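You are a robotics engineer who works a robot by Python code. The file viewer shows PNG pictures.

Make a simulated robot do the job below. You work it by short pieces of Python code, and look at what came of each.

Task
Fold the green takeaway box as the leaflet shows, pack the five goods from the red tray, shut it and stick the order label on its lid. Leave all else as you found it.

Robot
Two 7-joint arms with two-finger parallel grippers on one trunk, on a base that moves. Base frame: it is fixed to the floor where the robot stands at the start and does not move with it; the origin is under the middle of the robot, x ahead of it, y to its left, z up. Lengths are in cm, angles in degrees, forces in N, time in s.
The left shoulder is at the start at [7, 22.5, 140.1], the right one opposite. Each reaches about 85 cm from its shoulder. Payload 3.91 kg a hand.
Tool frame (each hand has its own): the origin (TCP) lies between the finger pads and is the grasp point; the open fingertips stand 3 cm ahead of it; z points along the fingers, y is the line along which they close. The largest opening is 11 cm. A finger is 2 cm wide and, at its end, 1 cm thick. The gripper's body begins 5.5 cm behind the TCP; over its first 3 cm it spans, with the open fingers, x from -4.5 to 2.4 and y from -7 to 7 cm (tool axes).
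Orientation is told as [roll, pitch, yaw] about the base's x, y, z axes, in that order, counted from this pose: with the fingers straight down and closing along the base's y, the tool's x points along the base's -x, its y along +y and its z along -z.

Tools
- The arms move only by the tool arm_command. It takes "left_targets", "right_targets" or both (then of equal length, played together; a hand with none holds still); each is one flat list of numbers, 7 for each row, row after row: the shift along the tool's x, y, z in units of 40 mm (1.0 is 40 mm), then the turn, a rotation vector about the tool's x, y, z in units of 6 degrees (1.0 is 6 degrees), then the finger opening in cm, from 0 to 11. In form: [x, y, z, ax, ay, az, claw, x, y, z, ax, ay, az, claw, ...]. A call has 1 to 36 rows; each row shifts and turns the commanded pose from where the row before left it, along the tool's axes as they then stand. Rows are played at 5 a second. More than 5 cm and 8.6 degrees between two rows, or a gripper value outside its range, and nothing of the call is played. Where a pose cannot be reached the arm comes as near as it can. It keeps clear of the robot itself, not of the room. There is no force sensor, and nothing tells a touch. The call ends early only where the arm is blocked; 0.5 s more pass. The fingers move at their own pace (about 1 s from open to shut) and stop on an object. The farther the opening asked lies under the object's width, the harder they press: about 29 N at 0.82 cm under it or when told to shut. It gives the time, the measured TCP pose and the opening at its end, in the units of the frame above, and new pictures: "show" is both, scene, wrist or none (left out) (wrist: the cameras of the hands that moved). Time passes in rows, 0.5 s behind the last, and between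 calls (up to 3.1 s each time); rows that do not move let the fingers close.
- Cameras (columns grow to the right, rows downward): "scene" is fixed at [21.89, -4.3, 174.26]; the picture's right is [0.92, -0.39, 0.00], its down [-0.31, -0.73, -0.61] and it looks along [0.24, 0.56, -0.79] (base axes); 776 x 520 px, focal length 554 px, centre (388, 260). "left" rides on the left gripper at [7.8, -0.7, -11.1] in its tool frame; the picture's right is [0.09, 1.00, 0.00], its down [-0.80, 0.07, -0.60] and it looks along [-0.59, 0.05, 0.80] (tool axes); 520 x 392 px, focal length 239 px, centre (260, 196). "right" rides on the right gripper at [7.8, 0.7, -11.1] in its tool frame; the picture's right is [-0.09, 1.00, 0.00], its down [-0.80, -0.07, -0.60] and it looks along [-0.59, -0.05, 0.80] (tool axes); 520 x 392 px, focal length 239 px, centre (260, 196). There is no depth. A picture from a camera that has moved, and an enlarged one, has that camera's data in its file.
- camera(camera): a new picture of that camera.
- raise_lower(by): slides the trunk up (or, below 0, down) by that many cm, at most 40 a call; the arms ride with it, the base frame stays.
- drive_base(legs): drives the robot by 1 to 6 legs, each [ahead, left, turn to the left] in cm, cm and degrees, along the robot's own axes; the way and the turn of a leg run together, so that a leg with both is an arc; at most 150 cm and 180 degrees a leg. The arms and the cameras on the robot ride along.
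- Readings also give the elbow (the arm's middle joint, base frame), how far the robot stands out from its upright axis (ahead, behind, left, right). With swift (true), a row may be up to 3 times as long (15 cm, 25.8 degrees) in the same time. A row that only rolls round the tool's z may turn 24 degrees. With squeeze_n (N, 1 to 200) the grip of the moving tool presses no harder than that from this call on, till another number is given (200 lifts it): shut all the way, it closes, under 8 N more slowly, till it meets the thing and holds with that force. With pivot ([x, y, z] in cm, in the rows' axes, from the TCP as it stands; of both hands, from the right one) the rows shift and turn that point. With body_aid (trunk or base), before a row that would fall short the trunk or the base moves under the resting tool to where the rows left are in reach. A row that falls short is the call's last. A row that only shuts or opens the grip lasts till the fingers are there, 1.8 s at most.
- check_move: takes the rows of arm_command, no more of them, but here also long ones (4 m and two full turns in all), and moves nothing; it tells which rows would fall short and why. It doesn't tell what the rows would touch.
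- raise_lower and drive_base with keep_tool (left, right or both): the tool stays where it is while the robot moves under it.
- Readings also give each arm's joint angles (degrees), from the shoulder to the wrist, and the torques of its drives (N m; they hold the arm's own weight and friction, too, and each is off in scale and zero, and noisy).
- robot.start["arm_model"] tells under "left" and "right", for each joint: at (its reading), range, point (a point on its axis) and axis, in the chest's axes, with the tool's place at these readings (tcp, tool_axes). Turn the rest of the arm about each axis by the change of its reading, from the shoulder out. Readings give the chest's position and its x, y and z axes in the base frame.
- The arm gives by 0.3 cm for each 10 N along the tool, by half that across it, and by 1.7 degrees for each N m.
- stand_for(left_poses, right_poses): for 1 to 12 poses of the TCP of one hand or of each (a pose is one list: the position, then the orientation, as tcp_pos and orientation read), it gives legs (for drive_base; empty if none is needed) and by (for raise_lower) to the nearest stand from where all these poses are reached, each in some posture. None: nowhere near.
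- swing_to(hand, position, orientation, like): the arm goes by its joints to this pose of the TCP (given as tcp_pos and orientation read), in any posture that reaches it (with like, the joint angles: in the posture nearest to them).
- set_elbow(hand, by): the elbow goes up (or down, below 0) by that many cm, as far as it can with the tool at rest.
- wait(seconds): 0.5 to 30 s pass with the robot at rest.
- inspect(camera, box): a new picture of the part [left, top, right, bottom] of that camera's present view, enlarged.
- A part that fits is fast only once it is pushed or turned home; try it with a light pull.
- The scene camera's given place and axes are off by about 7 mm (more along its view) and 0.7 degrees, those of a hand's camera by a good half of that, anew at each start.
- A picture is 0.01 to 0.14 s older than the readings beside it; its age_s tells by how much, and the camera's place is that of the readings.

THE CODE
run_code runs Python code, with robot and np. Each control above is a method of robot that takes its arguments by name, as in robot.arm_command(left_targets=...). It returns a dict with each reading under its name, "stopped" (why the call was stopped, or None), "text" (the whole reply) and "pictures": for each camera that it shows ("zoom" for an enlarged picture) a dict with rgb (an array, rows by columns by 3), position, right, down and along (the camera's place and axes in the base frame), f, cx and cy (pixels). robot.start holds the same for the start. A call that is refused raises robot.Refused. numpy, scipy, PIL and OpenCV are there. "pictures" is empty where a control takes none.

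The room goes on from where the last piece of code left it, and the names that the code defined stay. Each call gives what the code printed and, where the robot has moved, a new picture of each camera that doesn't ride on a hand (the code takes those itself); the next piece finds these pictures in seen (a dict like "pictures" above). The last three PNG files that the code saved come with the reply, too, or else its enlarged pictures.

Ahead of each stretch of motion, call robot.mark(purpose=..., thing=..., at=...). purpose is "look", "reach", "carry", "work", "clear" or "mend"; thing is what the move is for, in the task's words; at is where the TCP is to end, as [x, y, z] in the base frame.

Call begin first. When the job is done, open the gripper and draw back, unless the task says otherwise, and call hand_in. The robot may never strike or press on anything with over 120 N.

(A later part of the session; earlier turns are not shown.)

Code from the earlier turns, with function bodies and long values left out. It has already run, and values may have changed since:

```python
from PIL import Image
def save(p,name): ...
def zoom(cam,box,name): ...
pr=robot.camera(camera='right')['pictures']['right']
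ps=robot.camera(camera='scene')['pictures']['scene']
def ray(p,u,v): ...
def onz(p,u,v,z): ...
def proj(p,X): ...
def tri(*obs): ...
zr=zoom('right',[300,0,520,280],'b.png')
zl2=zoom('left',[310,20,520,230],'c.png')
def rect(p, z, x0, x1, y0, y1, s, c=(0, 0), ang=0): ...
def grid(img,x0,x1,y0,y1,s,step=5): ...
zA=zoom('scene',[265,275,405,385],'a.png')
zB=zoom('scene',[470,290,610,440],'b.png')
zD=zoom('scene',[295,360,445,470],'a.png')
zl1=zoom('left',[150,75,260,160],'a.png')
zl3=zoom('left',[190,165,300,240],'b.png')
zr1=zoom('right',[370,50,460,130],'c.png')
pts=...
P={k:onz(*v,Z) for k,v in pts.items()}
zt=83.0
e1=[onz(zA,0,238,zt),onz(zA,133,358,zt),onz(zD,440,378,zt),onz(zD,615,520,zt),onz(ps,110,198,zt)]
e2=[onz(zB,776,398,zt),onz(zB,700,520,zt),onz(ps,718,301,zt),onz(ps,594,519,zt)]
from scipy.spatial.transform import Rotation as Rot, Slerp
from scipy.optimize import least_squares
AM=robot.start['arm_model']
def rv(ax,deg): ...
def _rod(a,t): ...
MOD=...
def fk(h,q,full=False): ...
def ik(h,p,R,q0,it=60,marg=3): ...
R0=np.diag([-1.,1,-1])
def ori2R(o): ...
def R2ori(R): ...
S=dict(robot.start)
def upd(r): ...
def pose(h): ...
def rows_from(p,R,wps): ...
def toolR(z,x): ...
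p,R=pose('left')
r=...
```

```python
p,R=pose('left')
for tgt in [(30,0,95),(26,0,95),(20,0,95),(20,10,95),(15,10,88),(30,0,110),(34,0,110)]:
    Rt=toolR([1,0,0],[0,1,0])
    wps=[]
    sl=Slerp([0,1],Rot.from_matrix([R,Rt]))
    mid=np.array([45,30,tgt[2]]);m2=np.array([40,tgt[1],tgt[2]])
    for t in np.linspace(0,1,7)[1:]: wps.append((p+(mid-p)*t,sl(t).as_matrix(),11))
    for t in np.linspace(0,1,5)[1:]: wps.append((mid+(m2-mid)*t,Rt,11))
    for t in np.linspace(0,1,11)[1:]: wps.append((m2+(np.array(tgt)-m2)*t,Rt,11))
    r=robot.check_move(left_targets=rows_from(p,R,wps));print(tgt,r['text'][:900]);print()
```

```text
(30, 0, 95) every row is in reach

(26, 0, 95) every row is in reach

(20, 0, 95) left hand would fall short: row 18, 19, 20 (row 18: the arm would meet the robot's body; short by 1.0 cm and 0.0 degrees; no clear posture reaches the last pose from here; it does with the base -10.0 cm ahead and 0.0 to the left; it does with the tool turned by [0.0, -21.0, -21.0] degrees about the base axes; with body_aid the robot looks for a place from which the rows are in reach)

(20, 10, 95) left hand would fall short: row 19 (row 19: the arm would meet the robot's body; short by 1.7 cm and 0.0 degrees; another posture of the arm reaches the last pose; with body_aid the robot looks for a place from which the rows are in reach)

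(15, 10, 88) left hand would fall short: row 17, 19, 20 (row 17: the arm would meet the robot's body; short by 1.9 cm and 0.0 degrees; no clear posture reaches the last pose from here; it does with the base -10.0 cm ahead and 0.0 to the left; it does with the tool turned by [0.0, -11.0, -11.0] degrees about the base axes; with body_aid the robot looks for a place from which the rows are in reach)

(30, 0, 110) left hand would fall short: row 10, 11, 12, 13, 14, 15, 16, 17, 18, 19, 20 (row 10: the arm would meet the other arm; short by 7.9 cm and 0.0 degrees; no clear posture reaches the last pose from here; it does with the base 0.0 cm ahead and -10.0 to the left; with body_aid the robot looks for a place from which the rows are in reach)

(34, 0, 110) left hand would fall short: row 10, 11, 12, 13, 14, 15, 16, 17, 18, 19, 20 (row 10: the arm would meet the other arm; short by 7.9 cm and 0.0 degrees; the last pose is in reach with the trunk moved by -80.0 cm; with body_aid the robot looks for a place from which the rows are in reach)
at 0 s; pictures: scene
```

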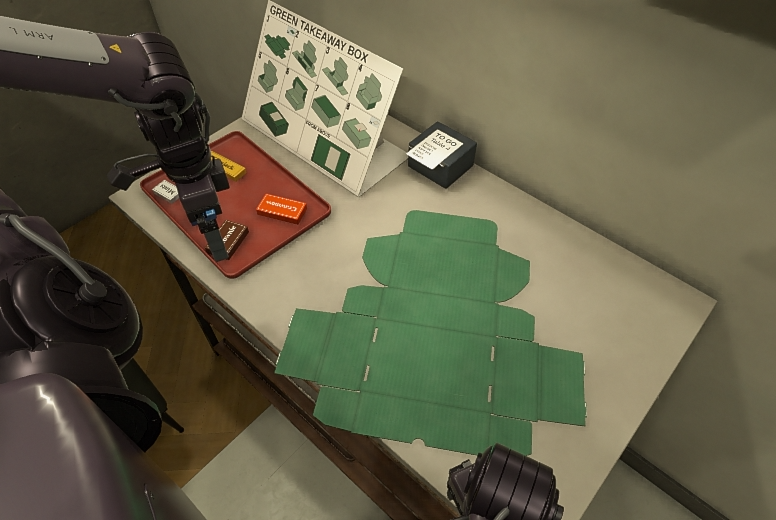

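```python
TA=np.radians(25.2); tn=np.array([np.cos(TA),np.sin(TA),0]); tl=np.array([-np.sin(TA),np.cos(TA),0]); ez=np.array([0,0,1.])
def Tw(n,l,z): return n*tn+l*tl+z*ez
def wT(p): return np.array([p@tn,p@tl,p[2]])
class Box:
    def __init__(s,c,ang):  # ang: heading of +u in the base frame
        s.c=np.array(c,float);s.ang=ang;s.R=rv(ez,ang)
    def p(s,*a): return s.c+s.R@np.array(a if len(a)==3 else a[0],float)
    def d(s,*a): return s.R@np.array(a if len(a)==3 else a[0],float)
    def inv(s,p): return s.R.T@(np.array(p)-s.c)
    def tool(s,tip,Rb): 
        R=s.R@Rb; return s.p(tip)-3*R[:,2],R
B0=Box([47.56,35.79,83.2],-33.53); B1=Box(Tw(53.8,9,83.2),25.2)
def cs(a): return np.cos(np.radians(a)),np.sin(np.radians(a))
def about(tip,Rb,pt,ax,deg):
    Q=rv(ax,deg); return np.array(pt)+Q@(np.array(tip)-np.array(pt)),Q@Rb
def track(h,poses,stand,q0=None,seeds=12,rs=0):
    # stand: (x,y,heading,chest z)
    Rc=rv(ez,stand[2]);pc=np.array([stand[0],stand[1],stand[3]])+Rc@np.array([.34,.31,0])
    rng=np.random.default_rng(rs);best=None;m=MOD[h]
    for s in range(seeds if q0 is None else 1):
        q=np.array(q0) if q0 is not None else m['rng'][:,0]+(m['rng'][:,1]-m['rng'][:,0])*(0.2+0.6*rng.random(7))
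        qs=[];err=[]
        for i,(p,R) in enumerate(poses):
            q,e,a=ik(h,Rc.T@(p-pc),Rc.T@R,q,it=80 if i==0 else 25);qs.append(q);err.append(e+a/3)
            if i==0 and err[0]>0.5 and q0 is None:break
        if len(qs)<len(poses):continue
        qs=np.array(qs);marg=np.minimum(qs-m['rng'][:,0],m['rng'][:,1]-qs).min()
        sc=max(err)*30-min(marg,25)
        if best is None or sc<best[0]:best=(sc,max(err),marg,qs)
    return best
def earF(beta=40,xs=1):
    c,s=cs(beta);return np.array([-13.6,-11.9,-0.08]),toolR([c,s,0],[-s*xs,c*xs,0])
def earB(beta=40,xs=1):
    c,s=cs(beta);return np.array([-13.8,11.6,-0.08]),toolR([c,-s,0],[-s*xs,-c*xs,0])
tipF,RF=earF();tipB,RB=earB()
posesR=[Box(B0.c+(B1.c-B0.c)*t,B0.ang+(B1.ang-B0.ang)*t).tool(tipF,RF) for t in np.linspace(0,1,6)]
posesR+=[B1.tool(*about(tipF,RF,[0,-7.57,0],[-1,0,0],a)) for a in range(15,126,15)]
posesL=[B1.tool(*about(tipB,RB,[0,7.57,0],[1,0,0],a)) for a in range(0,126,15)]
hold=[B1.tool([7,-1,0],toolR([0,0,-1],[0,-1,0]))]
side=[B1.tool([-25.5,0,-2],toolR([1,0,-1],[0,-1,0])),B1.tool([-20,0,10],toolR([.5,0,-1],[0,-1,0])),B1.tool([-11,0,13],toolR([0,0,-1],[0,-1,0])),B1.tool([-11,0,1.5],toolR([0,0,-1],[0,-1,0]))]
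import time
for st in [(3,8,25,128),(3,12,25,128),(0,12,25,125),(3,8,40,128),(3,8,25,140)]:
    w=Tw(st[0],st[1],0);sd=(w[0],w[1],st[2],st[3]);print(st)
    for nm,h,ps_ in [('R',"right",posesR),('L','left',posesL),('hold','right',hold),('side','left',side)]:
        b=track(h,ps_,sd,seeds=5)
        print('  ',nm,None if b is None else (round(b[1],2),round(b[2]),b[3][0].round(),b[3][-1].round()))
```

```text
(3, 8, 25, 128)
   R None
   L (np.float64(0.0), 12, array([-36.,  17.,  -0.,  95., -35.,  34.,  84.]), array([-30.,  -8., -51., 109.,  72., -10., -51.]))
   hold (np.float64(0.0), 14, array([  79.,   -9., -111.,   33.,  -70.,   10.,   46.]), array([  79.,   -9., -111.,   33.,  -70.,   10.,   46.]))
   side (np.float64(12.36), 3, array([  43.,   17., -116.,  116.,  -42., -104., -114.]), array([   3.,  -18.,  -14.,   92.,  -81., -112., -169.]))
(3, 12, 25, 128)
   R None
   L (np.float64(0.0), 9, array([-35.,  16.,  -6.,  96., -30.,  32.,  84.]), array([-28., -14., -53., 102.,  75.,  -7., -51.]))
   hold (np.float64(0.0), 14, array([  80.,   -0., -109.,   43.,  -70.,    7.,   46.]), array([  80.,   -0., -109.,   43.,  -70.,    7.,   46.]))
   side (np.float64(5.92), 3, array([-40.,   0., -61., 107.,  64., -14.,  75.]), array([   7.,   -4.,  -39.,   98.,    5., -106.,  125.]))
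(0, 12, 25, 125)
   R None
   L (np.float64(0.0), 7, array([ -1.,  51., -70., 100.,  40.,  23., 126.]), array([-23., -16., -53., 104.,  76., -10., -57.]))
   hold (np.float64(0.0), 14, array([  83.,   -7., -117.,   31.,  -70.,   18.,   43.]), array([  83.,   -7., -117.,   31.,  -70.,   18.,   43.]))
   side (np.float64(7.93), 3, array([-38.,  -3., -60., 112.,  64., -17.,  67.]), array([  12.,   -7.,  -36.,   96.,    5., -110.,  123.]))
(3, 8, 40, 128)
   R None
   L (np.float64(0.0), 11, array([-20.,  23., -19.,  90., -32.,  30.,  88.]), array([-20.,  -6., -62., 101.,  73., -17., -51.]))
   hold (np.float64(0.0), 16, array([  82.,   21., -108.,   65.,  -68.,    2.,   60.]), array([  82.,   21., -108.,   65.,  -68.,    2.,   60.]))
   side (np.float64(5.47), 3, array([-39.,   6., -60., 111.,  53., -19.,  70.]), array([  10.,  -11.,  -43.,   90.,   -4., -105.,  123.]))
(3, 8, 25, 140)
   R None
   L (np.float64(0.0), 15, array([-17.,  18., -14.,  59., -34.,  52.,  76.]), array([-21.,  -4., -49.,  84.,  69., -11., -27.]))
   hold (np.float64(0.0), 8, array([ 46., -15., -22.,  19., -13., -66., -52.]), array([ 46., -15., -22.,  19., -13., -66., -52.]))
   side (np.float64(0.0), 4, array([-39.,   0., -45.,  90.,  45.,  -6.,  90.]), array([  3.,  -7., -38.,  80.,  51., -86.,  78.]))
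at 0 s; pictures: none, as the robot has not moved
```

```python
def P1(beta,xs=1):
    tipF,RF=earF(beta,xs)
    ps_=[Box(B0.c+(B1.c-B0.c)*t,B0.ang+(B1.ang-B0.ang)*t).tool(tipF,RF) for t in np.linspace(0,1,5)]
    return ps_+[B1.tool(*about(tipF,RF,[0,-7.57,0],[-1,0,0],a)) for a in range(20,121,20)]
t0=time.time()
for st in [(3,0,25,140),(0,0,25,138),(0,0,40,138),(0,10,25,138),(3,10,40,138),(0,20,25,138),(0,-8,35,138)]:
    w=Tw(st[0],st[1],0);sd=(w[0],w[1],st[2],st[3]);print(st)
    for nm,h,ps_ in [('R40',"right",P1(40)),('R60',"right",P1(60)),('L20',"left",P1(20)),('L35',"left",P1(35)),('L','left',posesL),('hold','right',hold),('side','left',side)]:
        b=track(h,ps_,sd,seeds=4)
        print('  ',nm,None if b is None else (round(float(b[1]),2),round(b[2]),b[3][0].round(),b[3][-1].round()))
print(time.time()-t0)
```

```text
(3, 0, 25, 140)
   R40 None
   R60 None
   L20 (7.49, 3, array([-13.,  30., -39.,  59.,  13.,  58., -64.]), array([-23.,  14., -50.,  86.,  43.,  10.,  44.]))
   L35 (11.92, 3, array([-20.,  21., -30.,  63.,  20.,  52., -67.]), array([-24.,  21., -46.,  99.,  28.,  -8.,  44.]))
   L (0.0, 23, array([-14.,  25., -14.,  53., -37.,  60.,  78.]), array([-26.,   6., -42.,  94.,  61., -14., -25.]))
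   hold (5.88, 3, array([  70.,  -20., -144.,   27.,  -38.,   25.,   72.]), array([  70.,  -20., -144.,   27.,  -38.,   25.,   72.]))
   side (0.0, 4, array([-41.,  13., -41.,  98.,  41., -10.,  98.]), array([ -2.,  -2., -29.,  88.,  50., -87.,  69.]))
(0, 0, 25, 138)
   R40 None
   R60 None
   L20 (6.39, 3, array([  3.,  34., -74.,  53.,  56.,  44., -29.]), array([-23.,  13., -46.,  90.,  38.,   7.,  41.]))
   L35 (11.05, 3, array([ -20.,    4.,   11.,   63.,  -45.,   41., -114.]), array([-23.,  21., -43., 102.,  25., -12.,  43.]))
   L (0.0, 20, array([-14.,  26., -12.,  58., -36.,  55.,  82.]), array([-21.,   8., -44.,  96.,  64., -20., -27.]))
   hold (6.98, 3, array([  71.,  -20., -144.,   25.,  -37.,   27.,   71.]), array([  71.,  -20., -144.,   25.,  -37.,   27.,   71.]))
   side (0.0, 3, array([-42.,   9., -36., 103.,  36., -13.,  92.]), array([  3.,  -1., -28.,  88.,  39., -91.,  79.]))
(0, 0, 40, 138)
   R40 None
   R60 None
   L20 (11.34, 3, array([ 17.,  27., -86.,  48.,  47.,  45., -31.]), array([ -4.,  16., -71.,  83.,  43.,  -2.,  50.]))
   L35 (12.31, 3, array([  -9.,    5.,   -4.,   56.,  -45.,   37., -115.]), array([ -7.,  21., -59.,  95.,  22., -17.,  47.]))
   L (0.0, 19, array([  3.,  24., -32.,  51., -35.,  53.,  85.]), array([ -6.,  10., -63.,  88.,  65., -28., -23.]))
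   hold (0.0, 10, array([ 42., -13.,  -8.,  29.,  16., -72., -76.]), array([ 42., -13.,  -8.,  29.,  16., -72., -76.]))
   side (0.0, 4, array([-34.,  11., -44.,  99.,  32., -18.,  88.]), array([ 11., -11., -38.,  72.,  45., -88.,  70.]))
(0, 10, 25, 138)
   R40 None
   R60 None
   L20 (10.44, 3, array([ -9.,  25., -45.,  66.,  15.,  46., -69.]), array([  60.,   -9., -144.,   83.,    1.,  -92.,  169.]))
   L35 (13.21, 3, array([ -21.,   -3.,    0.,   65.,  -33.,   40., -115.]), array([  47.,    9., -135.,   86.,   63.,  -60.,   98.]))
   L (0.0, 12, array([-16.,  17., -14.,  64., -30.,  46.,  80.]), array([-15.,  -6., -52.,  82.,  72., -16., -29.]))
   hold (0.81, 3, array([ 56., -18., -12.,   5.,  -0., -62., -69.]), array([ 56., -18., -12.,   5.,  -0., -62., -69.]))
   side (0.0, 4, array([-31.,   1., -53.,  90.,  52., -14.,  92.]), array([  9.,  -9., -39.,  77.,  44., -89.,  86.]))
(3, 10, 40, 138)
   R40 None
   R60 None
   L20 (19.23, 3, array([  -8.,    8.,  -19.,   56.,  -45.,   37., -115.]), array([-10.,   1., -72.,  73.,  47.,   4.,  41.]))
   L35 (18.43, 3, array([ -17.,   -1.,  -12.,   61.,  -35.,   38., -118.]), array([  7.,  12., -88.,  85.,  44., -25.,  54.]))
   L (0.0, 13, array([ -7.,  17., -29.,  60., -33.,  44.,  78.]), array([-12.,  -6., -65.,  77.,  71., -17., -29.]))
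   hold (0.0, 22, array([ 22.,  -1.,  -6.,  62., -14., -84., -55.]), array([ 22.,  -1.,  -6.,  62., -14., -84., -55.]))
   side (0.0, 4, array([-31.,   3., -59.,  88.,  47., -13.,  86.]), array([ 10., -17., -50.,  68.,  45., -86.,  82.]))
(0, 20, 25, 138)
   R40 None
   R60 (0.0, 14, array([-13.,  -9., -38.,  50.,  49.,  44., 111.]), array([ 35.,  37., -94., 104.,   7., -93.,  70.]))
   L20 (19.39, 3, array([  8.,  16., -84.,  53.,  53.,  29., -44.]), array([  14.,  -13., -105.,   45.,   72.,  -31.,   72.]))
   L35 (22.06, 3, array([-11.,   4., -46.,  58.,  30.,  40., -75.]), array([  43.,   -5., -129.,   72.,   49.,  -64.,  106.]))
   L (0.06, 3, array([-15.,   9., -22.,  64., -22.,  42.,  78.]), array([ -4., -20., -63.,  58.,  81., -20., -20.]))
   hold (0.0, 17, array([ 38.,  -6., -10.,  37.,  -4., -76., -75.]), array([ 38.,  -6., -10.,  37.,  -4., -76., -75.]))
   side (1.0, 3, array([-23., -13., -61.,  71.,  61., -13.,  94.]), array([ 16., -19., -42.,  61.,  33., -85., 103.]))
(0, -8, 35, 138)
   R40 None
   R60 None
   L20 (5.74, 3, array([  3.,  34., -49.,  53.,   8.,  60., -58.]), array([-25.,  16., -35.,  93.,  18.,   8.,  37.]))
   L35 (7.38, 3, array([  -9.,   13.,    3.,   53.,  -49.,   43., -111.]), array([-22.,  24., -35., 102.,   8., -11.,  45.]))
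   L (0.0, 28, array([  4.,  31., -30.,  43., -36.,  64.,  87.]), array([-13.,  22., -51.,  98.,  56., -28., -18.]))
   hold (7.56, 3, array([ 46., -20., -10.,  22.,   3., -73., -57.]), array([ 46., -20., -10.,  22.,   3., -73., -57.]))
   side (0.0, 4, array([-44.,  12., -24., 106.,  17., -16.,  90.]), array([  6.,  -3., -26.,  83.,  40., -90.,  66.]))
36.63589644432068
at 0 s; pictures: none, as the robot has not moved
```

```python
def P2(beta,xs=1,B1=B1):
    c,s=cs(beta);tip=np.array([-10.0,-13.5,-0.08]);Rb=toolR([c,s,0],[-s*xs,c*xs,0])
    ps_=[B0.tool(*about(tip,Rb,[0,-7.57,0],[-1,0,0],a)) for a in (0,20,40,60,80,100,112)]
    t2,R2=about(tip,Rb,[0,-7.57,0],[-1,0,0],100)
    return ps_+[Box(B0.c+(B1.c-B0.c)*t,B0.ang+(B1.ang-B0.ang)*t).tool(t2,R2) for t in np.linspace(0,1,5)]
for st in [(0,0,40,138),(3,4,40,140),(5,0,40,140),(5,0,48,140),(5,-6,48,140),(3,8,35,140),(5,5,33,140)]:
    w=Tw(st[0],st[1],0);sd=(w[0],w[1],st[2],st[3]);print(st)
    for nm,h,ps_ in [('Lc+',"left",P2(58.7)),('Lc-',"left",P2(58.7,-1)),('Rc+',"right",P2(70)),('L','left',posesL),('hold','right',hold),('side','left',side)]:
        b=track(h,ps_,sd,seeds=4)
        print('  ',nm,None if b is None else (round(float(b[1]),2),round(b[2]),b[3][0].round(),b[3][-1].round()))
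```

```text
(0, 0, 40, 138)
   Lc+ (0.0, 5, array([  1.,   6., -72.,  46.,  65.,  23., -45.]), array([ 19.,  17., -66.,  96.,  -8., -62.,  67.]))
   Lc- (0.56, 3, array([ -9.,   4., -47.,  56.,  42.,  37., 114.]), array([-16., -19., -33.,  95.,  32., -51., 158.]))
   Rc+ None
   L (0.0, 19, array([  3.,  24., -32.,  51., -35.,  53.,  85.]), array([ -6.,  10., -63.,  88.,  65., -28., -23.]))
   hold (0.0, 10, array([ 42., -13.,  -8.,  29.,  16., -72., -76.]), array([ 42., -13.,  -8.,  29.,  16., -72., -76.]))
   side (0.0, 4, array([-34.,  11., -44.,  99.,  32., -18.,  88.]), array([ 11., -11., -38.,  72.,  45., -88.,  70.]))
(3, 4, 40, 140)
   Lc+ (0.0, 5, array([ -6.,  -4., -56.,  39.,  58.,  40., -54.]), array([ 13.,  12., -71.,  93.,  12., -61.,  51.]))
   Lc- (0.01, 3, array([-18.,  -7., -23.,  54.,   8.,  51.,  83.]), array([-20., -20., -38.,  91.,  34., -44., 159.]))
   Rc+ (2.25, 3, array([-12., -20., -20.,  39.,  38.,  58.,  99.]), array([  6.,  28., -51., 106., -12., -89.,  78.]))
   L (0.0, 19, array([ -1.,  20., -32.,  50., -35.,  53.,  79.]), array([-12.,   3., -62.,  82.,  65., -19., -25.]))
   hold (0.0, 23, array([  64.,    0., -103.,   25.,  -61.,   -0.,   42.]), array([  64.,    0., -103.,   25.,  -61.,   -0.,   42.]))
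   side (0.0, 5, array([-34.,   8., -50.,  92.,  38., -12.,  89.]), array([  7., -14., -42.,  71.,  49., -83.,  70.]))
(5, 0, 40, 140)
   Lc+ (0.0, 7, array([ -6.,   4., -62.,  44.,  63.,  35., -47.]), array([ 12.,  21., -71., 101.,   8., -60.,  55.]))
   Lc- (0.98, 3, array([-22.,  -5., -14.,  59.,  -6.,  50.,  76.]), array([-26., -17., -33.,  99.,  30., -46., 157.]))
   Rc+ None
   L (0.0, 23, array([ -1.,  25., -31.,  49., -38.,  57.,  78.]), array([-17.,   9., -57.,  90.,  61., -17., -25.]))
   hold (0.0, 17, array([  63.,   -6., -105.,   21.,  -61.,    0.,   45.]), array([  63.,   -6., -105.,   21.,  -61.,    0.,   45.]))
   side (0.0, 4, array([-39.,  13., -44.,  97.,  33., -10.,  90.]), array([  3.,  -8., -41.,  79.,  49., -86.,  68.]))
(5, 0, 48, 140)
   Lc+ (0.0, 6, array([ -2.,   2., -69.,  40.,  61.,  34., -47.]), array([ 15.,  15., -73.,  96.,   2., -59.,  55.]))
   Lc- (0.01, 3, array([ -9.,   2., -51.,  50.,  40.,  43., 114.]), array([-23., -18., -38.,  94.,  29., -47., 156.]))
   Rc+ None
   L (0.0, 24, array([  8.,  21., -41.,  43., -39.,  57.,  79.]), array([-11.,   9., -66.,  86.,  60., -21., -24.]))
   hold (0.0, 23, array([ 63.,  14., -98.,  44., -61.,  -8.,  53.]), array([ 63.,  14., -98.,  44., -61.,  -8.,  53.]))
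   side (0.0, 8, array([-11.,  26., -79.,  94.,  48., -25., 109.]), array([  6., -11., -46.,  74.,  38., -85.,  76.]))
(5, -6, 48, 140)
   Lc+ (0.0, 8, array([  0.,  10., -72.,  44.,  61.,  31., -41.]), array([ 18.,  24., -70., 100., -10., -56.,  67.]))
   Lc- (0.07, 3, array([-17.,  -0., -16.,  59., -11.,  47.,  77.]), array([-24., -16., -29., 100.,  20., -51., 156.]))
   Rc+ None
   L (0.0, 29, array([ 14.,  24., -49.,  36., -35.,  66.,  85.]), array([ -9.,  18., -63.,  92.,  55., -24., -19.]))
   hold (0.0, 18, array([  64.,   -5., -107.,   20.,  -61.,    4.,   52.]), array([  64.,   -5., -107.,   20.,  -61.,    4.,   52.]))
   side (0.0, 10, array([ -9.,  36., -78.,  98.,  43., -25., 116.]), array([  4.,  -4., -35.,  81.,   5., -87.,  98.]))
(3, 8, 35, 140)
   Lc+ (0.0, 6, array([ -9.,  -9., -44.,  39.,  52.,  47., -62.]), array([ 13.,   9., -73.,  91.,  21., -63.,  48.]))
   Lc- (1.1, 3, array([-12.,  -9., -39.,  44.,  43.,  49., 109.]), array([-19., -20., -40.,  89.,  40., -42., 163.]))
   Rc+ (1.93, 3, array([-17., -15., -21.,  48.,  26.,  56.,  91.]), array([  6.,  30., -49., 107., -19., -87.,  79.]))
   L (0.0, 16, array([ -7.,  18., -26.,  55., -34.,  50.,  77.]), array([-15.,  -4., -59.,  79.,  68., -15., -26.]))
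   hold (0.0, 20, array([  64.,   -2., -106.,   22.,  -61.,    3.,   39.]), array([  64.,   -2., -106.,   22.,  -61.,    3.,   39.]))
   side (0.0, 5, array([-36.,   1., -49.,  88.,  41.,  -8.,  87.]), array([  7., -14., -43.,  71.,  49., -83.,  76.]))
(5, 5, 33, 140)
   Lc+ (0.0, 7, array([-19.,  -5., -32.,  53.,  35.,  51., -77.]), array([ 10.,  16., -72.,  99.,  23., -62.,  47.]))
   Lc- (2.41, 3, array([-16.,  -4., -39.,  50.,  46.,  48., 113.]), array([-25., -18., -36.,  97.,  37., -42., 160.]))
   Rc+ (3.31, 3, array([-14., -20., -24.,  39.,  32.,  60.,  94.]), array([ 11.,  27., -61., 105.,  -3., -89.,  71.]))
   L (0.0, 19, array([-11.,  21., -22.,  56., -36.,  53.,  76.]), array([-21.,   1., -54.,  86.,  65., -12., -27.]))
   hold (0.0, 15, array([ 31.,  -8., -20.,  45., -15., -76., -47.]), array([ 31.,  -8., -20.,  45., -15., -76., -47.]))
   side (0.0, 4, array([-41.,   5., -44.,  93.,  39.,  -6.,  88.]), array([  3.,  -7., -43.,  80.,  50., -86.,  75.]))
at 0 s; pictures: none, as the robot has not moved
```

```python
ps0=robot.camera(camera='scene')['pictures']['scene']
robot.mark(purpose='reach',thing='green takeaway box',at=[19.1,59.0,111.0])
r=upd(robot.drive_base(legs=[[4.2,-2.9,45]],keep_tool='both'))
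print(r['text'])
pl1=robot.camera(camera='left')['pictures']['left']; save(pl1,'a.png')
pr1=robot.camera(camera='right')['pictures']['right']; save(pr1,'b.png')
```

```text
clock: 3.2
left_tcp_pos: [19.61, 59.01, 111.09]
left_orientation: [-0.1, -0.1, -0.4]
left_finger_gap: 11.0
left_joint angles: [30.3, 98.3, -41.2, 103.0, -77.9, 4.5, 80.3]
left_joint torques: [4.85, 16.46, 10.8, -1.21, -0.19, -0.12, -0.03]
left_elbow: [-8.06, 51.26, 143.4]
right_tcp_pos: [37.48, 3.51, 103.97]
right_orientation: [0.0, 0.1, -0.2]
right_finger_gap: 11.02
right_joint angles: [-4.6, 5.7, -31.4, 121.4, 6.2, -114.5, 44.2]
right_joint torques: [9.31, -2.33, 0.51, 11.46, 0.01, -0.02, 0.01]
right_elbow: [15.26, -22.42, 109.94]
trunk travel left (down, up): [-89.6, 4.4]
robot x, y, heading: [1.92, -0.83, 17.7]
stands out: [40.2, 26.5, 58.5, 31.3]
chest position: [2.01, -0.46, 140.11]
chest axes: [[0.952, 0.3061, -0.0021], [-0.3061, 0.952, -0.0022], [0.0013, 0.0027, 1.0]]
cut short: leg 1
at 3 s; pictures: scene, a.png, b.png
```

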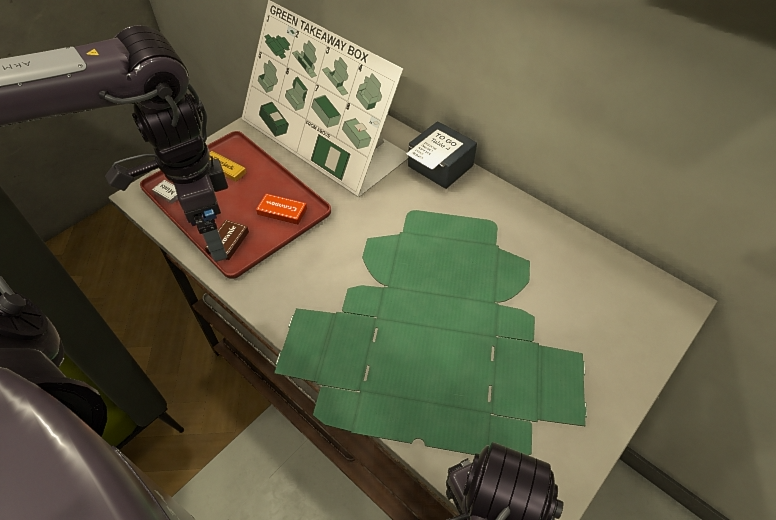

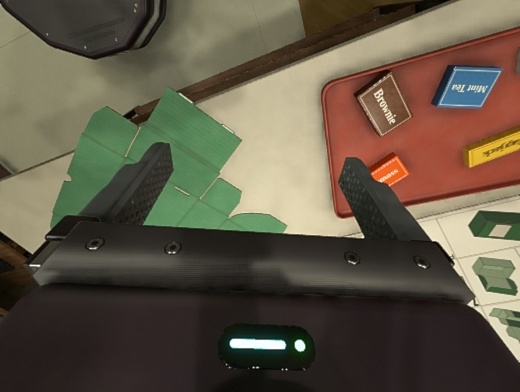

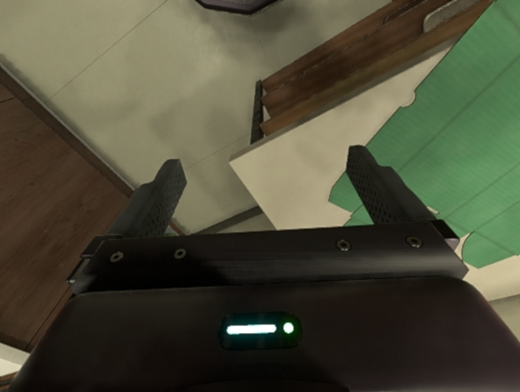

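```python
ps=seen['scene']
z=zoom('scene',[0,170,300,470],'a.png')
im=np.asarray(z['rgb']).astype(float); Image.fromarray((255*(im/255)**0.55).astype(np.uint8)).save('a.png')
for q in [(0,205),(166,405),(160,418),(182,428),(112,445),(40,345)]:
    print(q,[onz(ps,*q,zz) for zz in (0,15,45,85)])
zoom('left',[250,0,520,100],'b.png')
```

```text
(0, 205) [array([-66.68, 213.74,   0.  ]), array([-59.05, 194.97,  15.  ]), array([-43.8 , 157.43,  45.  ]), array([-23.48, 107.38,  85.  ])]
(166, 405) [array([-16.18,  93.24,   0.  ]), array([-12.9 ,  84.84,  15.  ]), array([-6.35, 68.05, 45.  ]), array([ 2.39, 45.66, 85.  ])]
(160, 418) [array([-18.73,  89.48,   0.  ]), array([-15.23,  81.41,  15.  ]), array([-8.24, 65.26, 45.  ]), array([ 1.08, 43.74, 85.  ])]
(182, 428) [array([-12.76,  83.28,   0.  ]), array([-9.78, 75.74, 15.  ]), array([-3.81, 60.66, 45.  ]), array([ 4.14, 40.56, 85.  ])]
(112, 445) [array([-34.12,  86.45,   0.  ]), array([-29.29,  78.64,  15.  ]), array([-19.65,  63.02,  45.  ]), array([-6.8 , 42.19, 85.  ])]
(40, 345) [array([-53.59, 133.75,   0.  ]), array([-47.09, 121.86,  15.  ]), array([-34.1,  98.1,  45. ]), array([-16.77,  66.41,  85.  ])]
at 3 s; pictures: a.png, b.png
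```

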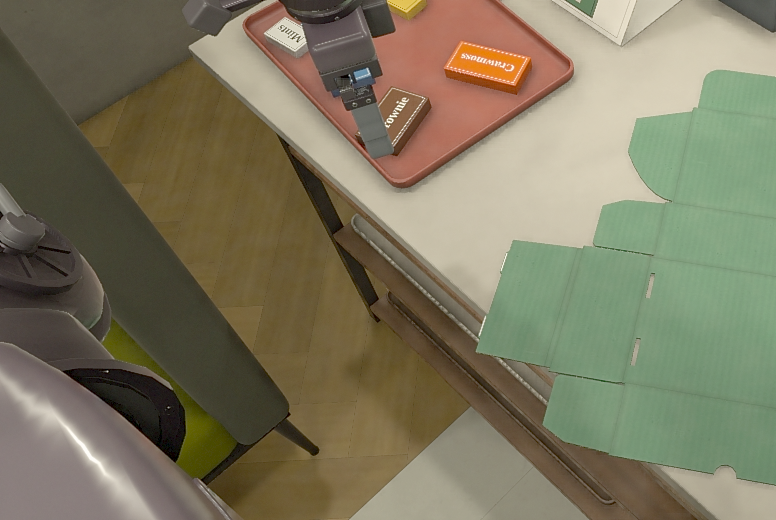

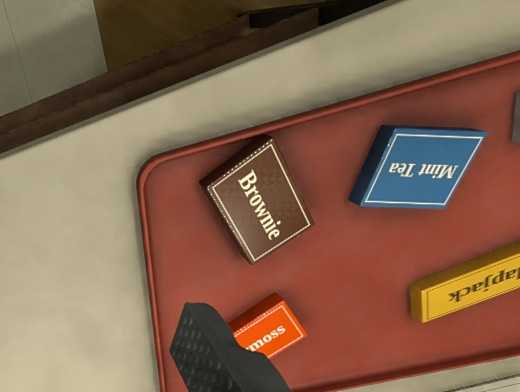

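```python
robot.mark(purpose='reach',thing='green takeaway box',at=[-6.8,60.3,111.0])
r=upd(robot.drive_base(legs=[[2.5,-1.7,27.3]]))
print(r['text'])
pl2=robot.camera(camera='left')['pictures']['left']; save(pl2,'a.png')
pr2=robot.camera(camera='right')['pictures']['right']; save(pr2,'b.png')
```

```text
clock: 5.0
left_tcp_pos: [-6.24, 60.22, 111.04]
left_orientation: [-0.1, -0.1, 26.2]
left_finger_gap: 11.0
left_joint angles: [30.3, 98.3, -41.2, 103.0, -77.8, 4.5, 80.4]
left_joint torques: [4.44, 17.05, 10.59, -1.36, -0.18, -0.1, -0.05]
left_elbow: [-27.0, 40.79, 143.39]
right_tcp_pos: [34.71, 18.96, 104.08]
right_orientation: [-0.1, 0.1, 26.6]
right_finger_gap: 11.02
right_joint angles: [-4.6, 5.7, -31.4, 121.3, 6.1, -114.5, 44.2]
right_joint torques: [8.72, -2.43, -0.07, 12.43, 0.07, 0.01, 0.12]
right_elbow: [26.51, -14.1, 110.14]
trunk travel left (down, up): [-89.6, 4.4]
robot x, y, heading: [4.96, -0.96, 44.7]
stands out: [40.3, 26.5, 58.5, 31.3]
chest position: [4.91, -0.59, 140.13]
chest axes: [[0.7127, 0.7015, -0.0025], [-0.7015, 0.7127, -0.0019], [0.0005, 0.0032, 1.0]]
at 5 s; pictures: scene, a.png, b.png
```

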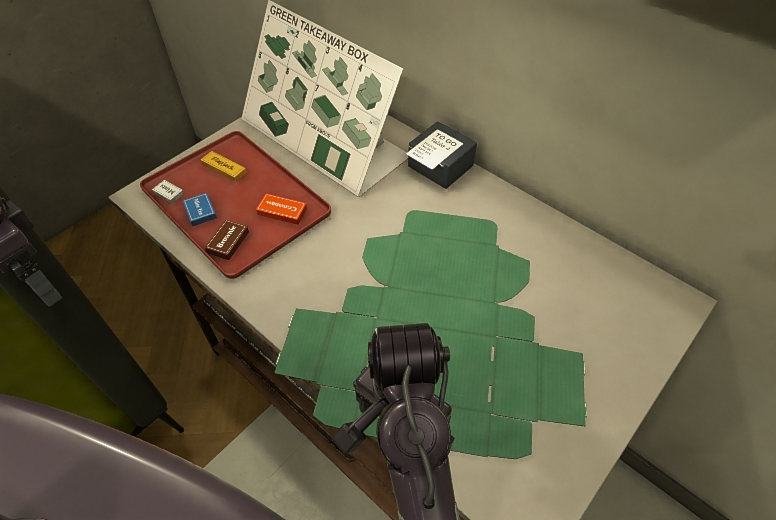

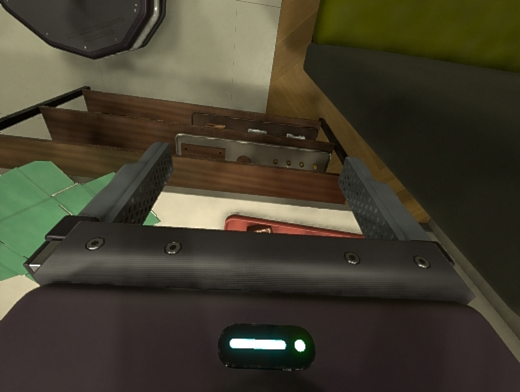

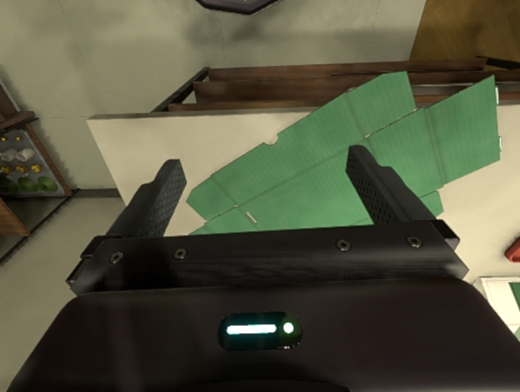

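```python
ps1=seen['scene']
zTray=zoom('scene',[135,125,335,280],'t.png')
zr3=zoom('right',[320,50,520,200],'a.png')
zr4=zoom('right',[130,110,300,240],'b.png')
zl4=zoom('left',[0,130,200,280],'c.png')
zs_hand=zoom('scene',[320,310,470,470],'d.png')
for n in 'abc': Image.open(n+'.png').resize((1040,784),Image.BICUBIC).save(n+'.png')
```

```text
at 5 s; pictures: a.png, b.png, c.png
```

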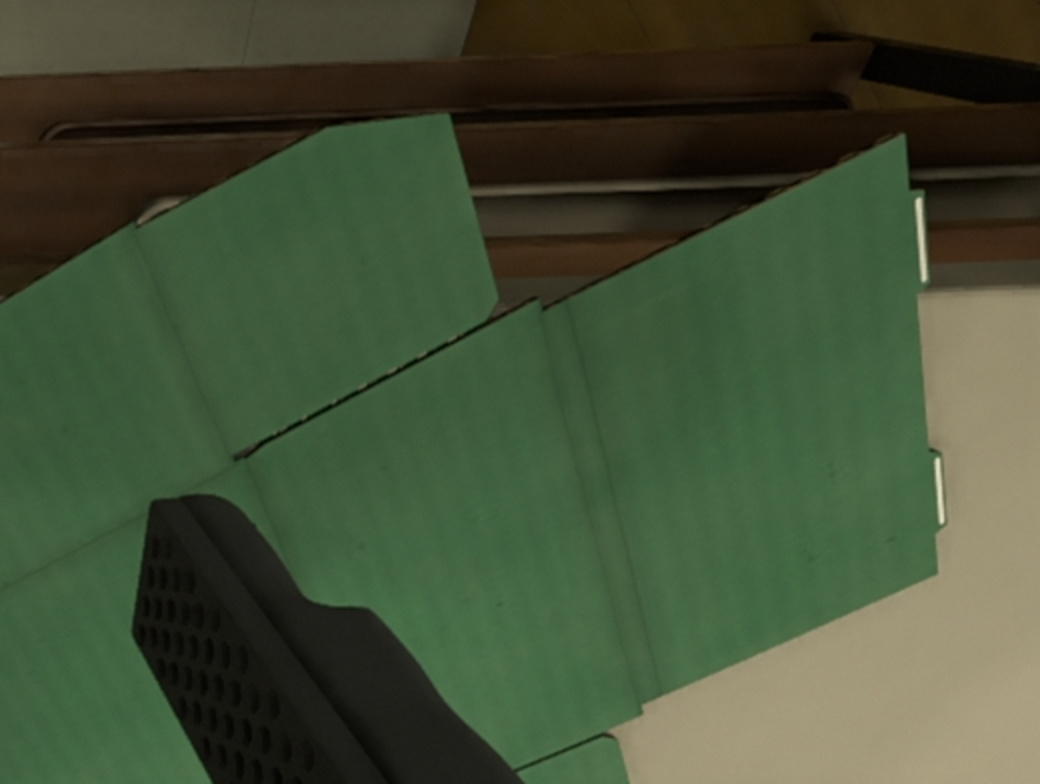

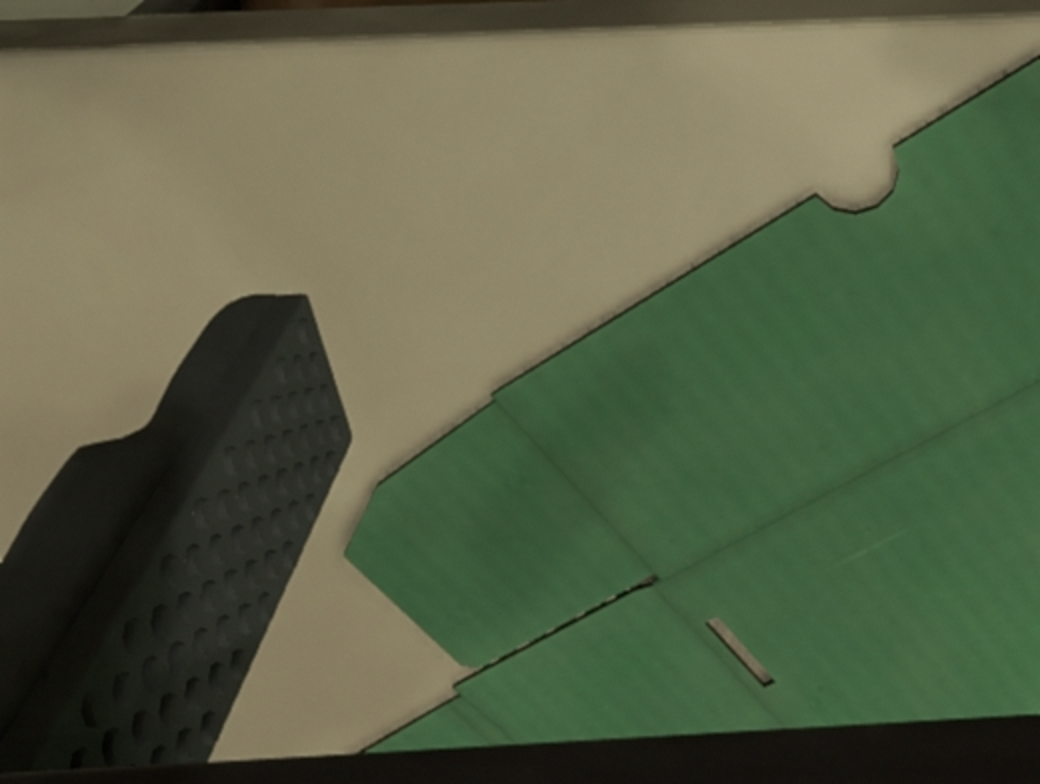

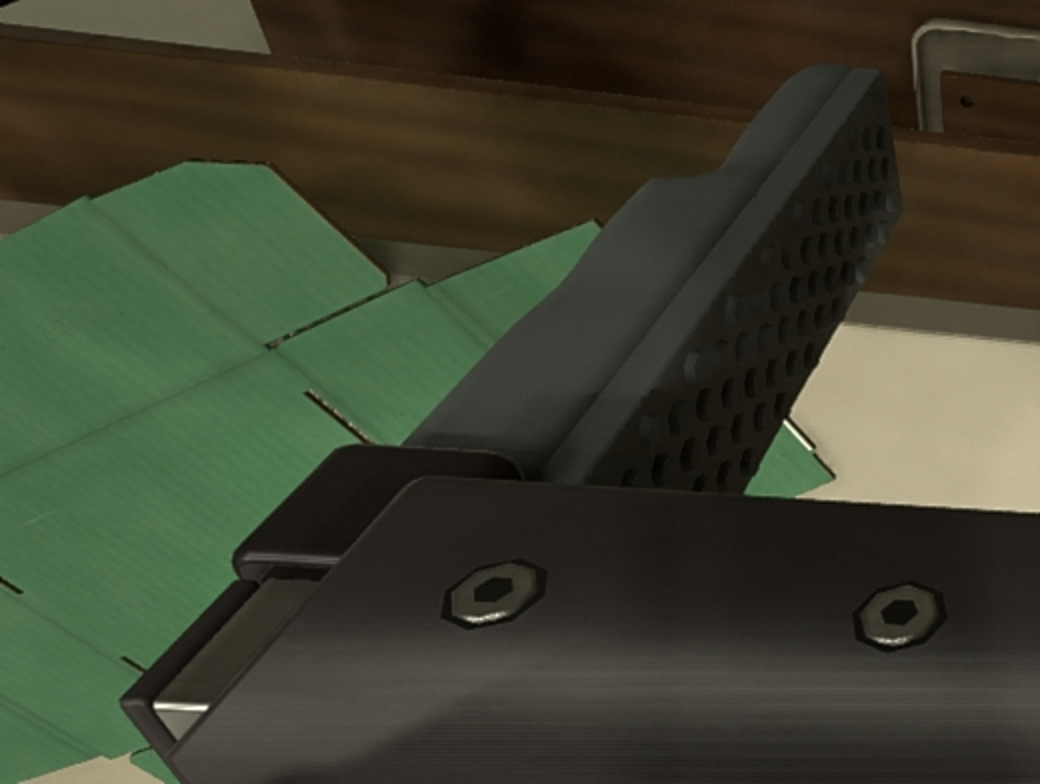

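```python
S0=robot.start
def tp(Sx,h): return np.array(Sx[h+'_tcp_pos'],float),ori2R(Sx[h+'_orientation'])
S2=dict(S)
OB=[] # (cam, pic, toolpose, epoch, name, u, v)
for k,v in pts.items(): OB.append(('scene',v[0],None,0,k,v[1],v[2]))
for k,u,v in [('iL_b',434,299),('iL_f',93,51)]: OB.append(('left',zl1,tp(S0,'left'),0,k,u,v))
for k,u,v in [('earBL1',247,143),('earBL2',147,80),('wingL1',462,304),('wingL2',380,253)]: OB.append(('left',zl3,tp(S0,'left'),0,k,u,v))
for k,u,v in [('notchL',265,195),('notchR',198,271)]: OB.append(('right',zr1,tp(S0,'right'),0,k,u,v))
for k,u,v in [('frontL',135,224),('earFL3',326,129),('earFL1',449,114),('earFL2',497,301),('oL_f',537,299),('iL_f',905,135),('iL_b',938,573),('oL_b',643,714)]: OB.append(('right',zr3,tp(S2,'right'),1,k,u/2,v/2))
for k,u,v in [('notchL',895,147),('notchR',816,196),('earFR2',345,553),('oR_f',455,688)]: OB.append(('right',zr4,tp(S2,'right'),1,k,u/2,v/2))
for k,u,v in [('frontL',88,198),('earFL3',189,162),('earFL1',267,165),('earFL2',388,277),('oL_f',420,282),('iL_f',597,222),('iL_b',833,478)]: OB.append(('left',zl4,tp(S2,'left'),1,k,u/2,v/2))
FO=[('right',zr3,tp(S2,'right'),(1,5.51,3),151/2,501/2),('right',zr3,tp(S2,'right'),(-1,5.51,3),133/2,632/2),
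    ('right',zr4,tp(S2,'right'),(1,-5.51,3),306/2,295/2),('right',zr4,tp(S2,'right'),(-1,-5.51,3),352/2,437/2),
    ('left',zl4,tp(S2,'left'),(1,-5.5,3),880/2,69/2),('left',zl4,tp(S2,'left'),(-1,-5.5,3),902/2,212/2),
    ('left',zl2,tp(S0,'left'),(1,5.5,3),197,257),('left',zl2,tp(S0,'left'),(-1,5.5,3),180,300)]
for c,p,T,X,u,v in FO: print(c,X,proj(p,T[0]+T[1]@np.array(X))-[u,v],round(p['f']))
def corr(p,d):
    A=np.stack([p['right'],p['down'],p['along']],1).astype(float)
    U,_,Vt=np.linalg.svd(A);A=U@Vt
    A2=A@Rot.from_rotvec(np.radians(d[3:6])).as_matrix()
    q=dict(p);q.update(position=np.array(p['position'])+A@d[:3],right=A2[:,0],down=A2[:,1],along=A2[:,2]);return q
names=sorted({o[4] for o in OB if o[0]!='scene'})
ci={'scene':0,'left':6,'right':12}
def odo(X,o): # room point -> the reckoned frame of epoch 1
    return rv(ez,o[2])@(X-np.array([5,-1,0]))+np.array([5+o[0],-1+o[1],0])
def res(x):
    r=[];z=x[21];PP={n:np.r_[x[24+2*i:26+2*i],z] for i,n in enumerate(names)}
    for c,p,T,ep,k,u,v in OB:
        if k not in PP:continue
        X=PP[k] if ep==0 else odo(PP[k],x[18:21])
        r+=list((proj(corr(p,x[ci[c]:ci[c]+6]),X)-[u,v])/(p['f']*(0.0005 if c=='scene' else 0.002)))
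    for c,p,T,X,u,v in FO:
        X=np.array(X,float);X[0]*=1+x[22];X[2]+=x[23]
        r+=list((proj(corr(p,x[ci[c]:ci[c]+6]),T[0]+T[1]@X)-[u,v])/(p['f']*0.003))
    r+=list(x[:6]/[.4,.4,.7,.4,.4,.4])+list(x[6:18]/.25)+list(x[18:21]/[.2,.2,.4])+[x[22]/.1,x[23]/.05]
    return np.array(r)
x0=np.r_[np.zeros(21),83.2,0,0,np.concatenate([P[n][:2] for n in names])]
sol=least_squares(res,x0,loss='soft_l1');x=sol.x
sd=np.sqrt(np.diag(np.linalg.inv(sol.jac.T@sol.jac)))
print(x[:6],x[6:12],x[12:18],'odo',x[18:21],'z',x[21],sd[21],x[22:24]);print(np.round(sol.fun,1))
```

```text
right (1, 5.51, 3) [-3.12  1.84] 622
right (-1, 5.51, 3) [-3.7   6.12] 622
right (1, -5.51, 3) [-0.97  4.93] 721
right (-1, -5.51, 3) [0.56 9.14] 721
left (1, -5.5, 3) [ 9.15 -3.79] 622
left (-1, -5.5, 3) [ 7.74 -4.14] 622
left (1, 5.5, 3) [-2.61 -7.51] 446
left (-1, 5.5, 3) [-1.49 -2.71] 446
[ 0.2   0.06 -0.22 -0.22  0.09 -0.05] [ 0.05 -0.16  0.4   0.1   0.04  0.03] [-0.01  0.09  0.08 -0.14 -0.05 -0.41] odo [-0.06  0.13 -1.23] z 82.15735457641568 0.14177200120892872 [-0.06 -0.01]
[-0.3  0.5 -1.1 -0.3 -0.  -0.1  0.4 -0.2 -0.2 -0.   0.1  0.4 -0.  -0.6  0.3  0.4  0.  -0.4 -0.2 -0.   1.   0.1 -0.1  0.2  0.   0.  -0.1  0.1  0.
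  0.1  0.2 -0.1  0.1  0.4  0.5  0.7  0.8 -0.2 -0.5 -0.3  0.5  0.2 -0.8 -0.4 -0.  -0.4 -0.3 -0.4 -0.1 -0.   0.2  0.2 -0.6 -0.3  0.7 -0.3  1.   0.2
 -0.4 -0.1 -0.1  0.3 -0.1 -0.1  0.   0.6  0.3  0.  -0.   0.2 -0.3  0.3  0.2 -0.2 -0.2  0.3  0.5  0.3  0.2 -0.2 -1.1 -0.8 -1.4 -0.4  0.3  0.1  0.
 -0.  -0.4  0.4  0.2 -0.3  0.1  0.   0.3  1.4 -0.3 -0.2 -0.6 -2.   0.6  0.2  0.5  0.1 -0.3 -0.6  0.2 -0.1  0.2 -0.6  1.6  0.4  0.2  0.1 -0.   0.4
  0.3 -0.5 -0.2 -1.6 -0.3  0.7 -3.1 -0.6 -0.2]
at 5 s; pictures: none, as the robot has not moved
```

```python
def res2(x):
    r=res(x); r[-3]*=0.3; return r
sol=least_squares(res2,x,loss='soft_l1');x=sol.x
sd=np.sqrt(np.diag(np.linalg.inv(sol.jac.T@sol.jac)))
print(x[:6],x[6:12],x[12:18],'odo',x[18:21],'z',x[21],sd[21],x[22:24])
CAL={'scene':x[:6].copy(),'left':x[6:12].copy(),'right':x[12:18].copy()}
ODO=dict(R=rv(ez,x[20]),t=odo(np.zeros(3),x[18:21]))
def cal(p,cam):
    q=corr(p,CAL[cam])
    if cam=='scene':
        q['position']=ODO['R']@q['position']+ODO['t']
        for k in('right','down','along'): q[k]=ODO['R']@q[k]
    return q
Z=x[21]
P={k:onz(cal(v[0],'scene'),v[1],v[2],Z) for k,v in pts.items()}
c0=(P['BL']+P['BR']+P['FL']+P['FR'])/4
ex=(P['iR_b']+P['iR_f']-P['iL_b']-P['iL_f']);ex/=np.linalg.norm(ex)
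B0=Box(c0,np.degrees(np.arctan2(ex[1],ex[0])));print(B0.c,B0.ang)
for k,v in P.items(): print(k,B0.inv(v)[:2],end='; ')
zt=Z-0.17
e1=np.array([onz(cal(zA,'scene'),0,238,zt),onz(cal(zA,'scene'),133,358,zt),onz(cal(zD,'scene'),440,378,zt),onz(cal(zD,'scene'),615,520,zt),onz(cal(ps0,'scene'),110,198,zt),
 onz(cal(zr3,'right'),930/2,291/2,zt),onz(cal(zr3,'right'),1039/2,287/2,zt),onz(cal(zr4,'right'),0,50/2,zt),onz(cal(zr4,'right'),1039/2,14/2,zt),onz(cal(zl4,'left'),845/2,323/2,zt),onz(cal(zl4,'left'),1039/2,343/2,zt)])
k=np.polyfit(e1[:,1],e1[:,0],1);print('\n',np.degrees(np.arctan(-k[0])))
TA=np.arctan(-k[0]); tn=np.array([np.cos(TA),np.sin(TA),0]); tl=np.array([-np.sin(TA),np.cos(TA),0])
print(np.array([wT(e) for e in e1]).T)
print(wT(B0.c),wT(P['frontL']))
```

```text
[ 0.21  0.06 -0.22 -0.22  0.08 -0.07] [ 0.05 -0.16  0.4   0.1   0.05  0.02] [-0.01  0.09  0.08 -0.13 -0.07 -0.38] odo [-0.1   0.17 -1.3 ] z 82.15292839014582 0.14210470518987417 [-0.06 -0.01]
[48.7  34.77 82.15] -34.74497333811324
BL [-11.72   7.63]; BR [11.66  7.66]; FL [-11.69  -7.65]; FR [11.76 -7.63]; iL_b [-27.67   7.16]; iL_f [-27.63  -6.97]; iR_b [27.61  7.13]; iR_f [27.58 -6.94]; oL_b [-19.56   7.78]; oL_f [-19.63  -7.69]; oR_b [19.49  7.82]; oR_f [19.51 -7.67]; spL_b [-20.28   7.4 ]; spR_b [20.19  7.38]; backtopL [-11.53  15.28]; backtopR [11.45 15.38]; lidL [-10.77  30.23]; lidR [10.7  30.32]; lidL0 [-10.71  15.61]; lidR0 [10.74 15.62]; tuckL [-8.72 37.27]; tuckR [ 8.29 37.36]; tuckL0 [-10.19  30.41]; tuckR0 [10.21 30.44]; wingL1 [-17.45  27.27]; wingL2 [-17.43  21.87]; wingR1 [17.43 27.26]; wingR2 [17.4  21.87]; wingL0 [-10.78  29.64]; earBL1 [-18.76  13.61]; earBL2 [-18.67   8.34]; earBL3 [-16.15  14.88]; earBL4 [-11.57  15.18]; earBL5 [-11.63   8.04]; earBR1 [18.64 13.55]; earBR2 [18.62  8.41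]; earFL1 [-18.72 -13.45]; earFL2 [-18.78  -8.24]; earFL3 [-16.22 -14.68]; frontL [-11.59 -15.19]; earFL5 [-11.54  -7.83]; earFR1 [18.61 -8.27]; earFR2 [ 18.58 -13.47]; earFR5 [11.44 -7.84]; notchL [ -1.18 -15.21]; notchR [  1.04 -15.24]; notchT [ -0.11 -14.18]; slotL1a [-11.18   5.7 ]; slotL1b [-11.17   2.48]; slotL2a [-11.21  -2.36]; slotL2b [-11.18  -5.55]; slotR1a [11.13  5.68]; slotR1b [11.12  2.51]; slotR2a [11.12 -2.37]; slotR2b [11.13 -5.58]; tabL1a [-27.94   5.42]; tabL1b [-27.93   2.81]; tabR1a [27.92  5.37]; tabR1b [27.88  2.78]; 
 23.77972000736562
[[ 42.11  42.05  42.    42.35  42.18  41.98  41.98  41.97  41.97  41.84  41.82]
 [ 42.92  34.74   9.51   1.69  93.76  34.96  37.69 -15.53   8.5   40.82  48.37]
 [ 81.98  81.98  81.98  81.98  81.98  81.98  81.98  81.98  81.98  81.98  81.98]]
[58.59 12.18 82.15] [39.58 14.14 82.15]
at 5 s; pictures: none, as the robot has not moved
```

```python
CMD={h:(*pose(h),S[h+'_finger_gap']) for h in('left','right')}
def ang(Ra,Rb): return np.degrees(np.linalg.norm(Rot.from_matrix(Ra.T@Rb).as_rotvec()))
def interp(a,b,t):
    return (a[0]+(b[0]-a[0])*t, a[1]@Rot.from_rotvec(Rot.from_matrix(a[1].T@b[1]).as_rotvec()*t).as_matrix(), a[2]+(b[2]-a[2])*t)
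def dense(start,wps,v=4.0,w=7.5,n=None,smooth=0,ease=True):
    # even rows along a polyline of poses; smooth rounds the corners
    P_=[start]+[(np.array(a[0],float),a[1],float(a[2])) for a in wps]
    for _ in range(smooth):
        Q=[P_[0]]
        for i,(a,b) in enumerate(zip(P_[:-1],P_[1:])):
            if i>0:Q.append(interp(a,b,.25))
            if i<len(P_)-2:Q.append(interp(a,b,.75))
        P_=Q+[P_[-1]]
    c=np.array([max(np.linalg.norm(b[0]-a[0])/v,ang(a[1],b[1])/w,abs(b[2]-a[2])/4,1e-6) for a,b in zip(P_[:-1],P_[1:])]);C=np.r_[0,np.cumsum(c)]
    if n is None:n=int(np.ceil(C[-1]+(0.9 if ease and C[-1]>2 else 0)))
    n=max(n,1);wt=np.ones(n)
    if ease and n>2: wt[0]=wt[-1]=0.55
    s=np.cumsum(wt)/wt.sum()*C[-1];out=[]
    for si in s:
        i=min(np.searchsorted(C,si-1e-9)-1,len(c)-1);i=max(i,0);out.append(interp(P_[i],P_[i+1],min(1,(si-C[i])/c[i])))
    return out
def _args(L,R):
    n=max(len(L or[]),len(R or[]));a={}
    for h,W in(('left',L),('right',R)):
        if W: W=list(W)+[W[-1]]*(n-len(W)); a[h]=W
    return a,n
def chk(L=None,R=None):
    a,n=_args(L,R);kw={}
    for h,W in a.items():
        if n>36:
            idx=np.unique(np.r_[np.linspace(0,n-1,36).round().astype(int)]);W=[W[i] for i in idx]
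        kw[h+'_targets']=rows_from(CMD[h][0],CMD[h][1],[(p,R_,min(11,max(0,g))) for p,R_,g in W])
    t=robot.check_move(**kw)['text'];print('check',n,'rows:',t[:800]);return t.startswith('every')
LOG=[]
def status(hs=('left','right')):
    for h in hs:
        p,R=pose(h);print(h,'T',wT(p),'err(tool)',R.T@(p-CMD[h][0]),round(ang(R,CMD[h][1]),1),'gap',S[h+'_finger_gap'],'q',np.round(S[h+'_joint angles']),'tau',S[h+'_joint torques'])
def go(L=None,R=None,quiet=False,**kw):
    a,n=_args(L,R)
    for i in range(0,n,36):
        k={}
        for h,W in a.items():
            Wi=[(p,R_,min(11,max(0,g))) for p,R_,g in W[i:i+36]];k[h+'_targets']=rows_from(CMD[h][0],CMD[h][1],Wi)
        r=upd(robot.arm_command(**k,**kw));LOG.append(r['text'])
        extra=[l for l in r['text'].split('\n') if l.split(':')[0] not in robot.start]
        if r['stopped'] or extra: print('STOP/EXTRA',r['stopped'],extra)
        if r['stopped']:
            for h in a: CMD[h]=(*pose(h),a[h][min(i+35,n-1)][2])
            status(a);return False
        for h,W in a.items(): CMD[h]=W[min(i+35,n-1)]
    if not quiet: print('t',S['clock']);status(a)
    return True
def snap(cam,name=None,box=None,up=1):
    p=robot.camera(camera=cam)['pictures'][cam] if box is None else robot.inspect(camera=cam,box=[int(b) for b in box])['pictures']['zoom']
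    q=cal(p,cam)
    if name:
        im=Image.fromarray(np.asarray(p['rgb']).astype(np.uint8))
        if up!=1: im=im.resize((im.width*up,im.height*up),Image.BICUBIC)
        im.save(name)
    return q
def stand():
    x,y,hd=S['robot x, y, heading'];return (x,y,hd,S['chest position'][2])
beta=np.degrees(TA)-B0.ang;print(beta)
c,s=cs(beta);dF=np.array([c,s,0]);RbF=toolR(dF,[-s,c,0])
tipF=np.array([-11.59,-15.19,-0.08])+2.05*dF+0.35*np.array([s,-c,0]);print(tipF,wT(B0.p(tipF)))
B1=Box(Tw(54.0,9,Z),np.degrees(TA))
pre=(*B0.tool(tipF-7*dF,RbF),5)
pin=(*B0.tool(tipF,RbF),5)
mid=(Tw(24,34,96),interp(CMD['left'],pre,0.6)[1],7)
L1=dense(CMD['left'],[mid,pre],smooth=2,v=4.5,w=8)
Rw=(Tw(62,-12,101),toolR(-ez,-tl),0)
R1=dense(CMD['right'],[Rw],n=len(L1))
fold=[(*B0.tool(*about(tipF,RbF,[0,-7.65,-0.08],[-1,0,0],a)),0) for a in (0,20,40,60,80,100,112)]
t2,R2=about(tipF,RbF,[0,-7.65,0],[-1,0,0],105)
drag=[(*Box(B0.c+(B1.c-B0.c)*t,B0.ang+(B1.ang-B0.ang)*t).tool(t2,R2),0) for t in np.linspace(0,1,5)]
print(len(L1));chk(L1+[pin]+fold+drag,R1)
b=track('left',[(p,R) for p,R,g in L1+[pin]+fold+drag],stand(),q0=S['left_joint angles']);print(b[1],b[2]);print(b[3].round())
```

```text
58.52469334547886
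[-10.22 -13.62  -0.08] [41.63 13.79 82.07]
17
check 30 rows: right hand would fall short: row 3, 4, 5, 6, 7, 8, 9, 10, 11, 12, 13, 14, 15, 16, 17, 18, 19, 20, 21, 22, 23, 24, 25, 26, 27, 28, 29, 30 (row 3: the arm would meet the robot's body; short by 1.4 cm and 4.0 degrees; another posture of the arm reaches the last pose; with body_aid the robot looks for a place from which the rows are in reach)
0.0004811545752120776 4.623113786670402
[[ 11. 107. -33. 109. -62.   7.  84.]
 [ 14. 110. -40. 118. -51.  -0.  85.]
 [ 15. 111. -47. 124. -42. -10.  83.]
 [ 14. 110. -53. 129. -32. -20.  77.]
 [ 12. 108. -59. 133. -19. -30.  67.]
 [  8. 104. -65. 134.  -1. -38.  51.]
 [  3.  97. -70. 133.  22. -42.  28.]
 [ -2.  87. -74. 130.  43. -40.   6.]
 [ -6.  76. -76. 125.  56. -34. -11.]
 [ -9.  67. -76. 119.  62. -27. -23.]
 [-12.  58. -74. 112.  65. -18. -31.]
 [-14.  50. -72. 104.  64.  -9. -36.]
 [-15.  41. -70.  94.  63.   1. -41.]
 [-15.  33. -68.  84.  62.  11. -44.]
 [-14.  24. -66.  71.  60.  22. -47.]
 [-13.  14. -62.  56.  59.  35. -49.]
 [-12.   8. -58.  47.  57.  44. -51.]
 [ -4.   3. -55.  42.  50.  42. -54.]
 [ -5.   3. -54.  42.  48.  43. -55.]
 [ -7.  21. -62.  77.  38.   8. -54.]
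 [ -5.  30. -57.  94.  21. -17. -43.]
 [  1.  32. -46. 100. -11. -33. -19.]
 [ 12.  25. -35.  89. -50. -35.   7.]
 [ 30.  18. -35.  63. -73. -25.  20.]
 [ 45.  11. -42.  34. -79. -14.  18.]
 [ 39.  19. -46.  55. -74. -14.  24.]
 [ 26.  24. -45.  77. -62. -21.  42.]
 [ 16.  25. -45.  90. -49. -31.  52.]
 [  9.  23. -49.  96. -31. -43.  55.]
 [  7.  18. -59.  97.  -6. -51.  53.]]
at 5 s; pictures: scene
```

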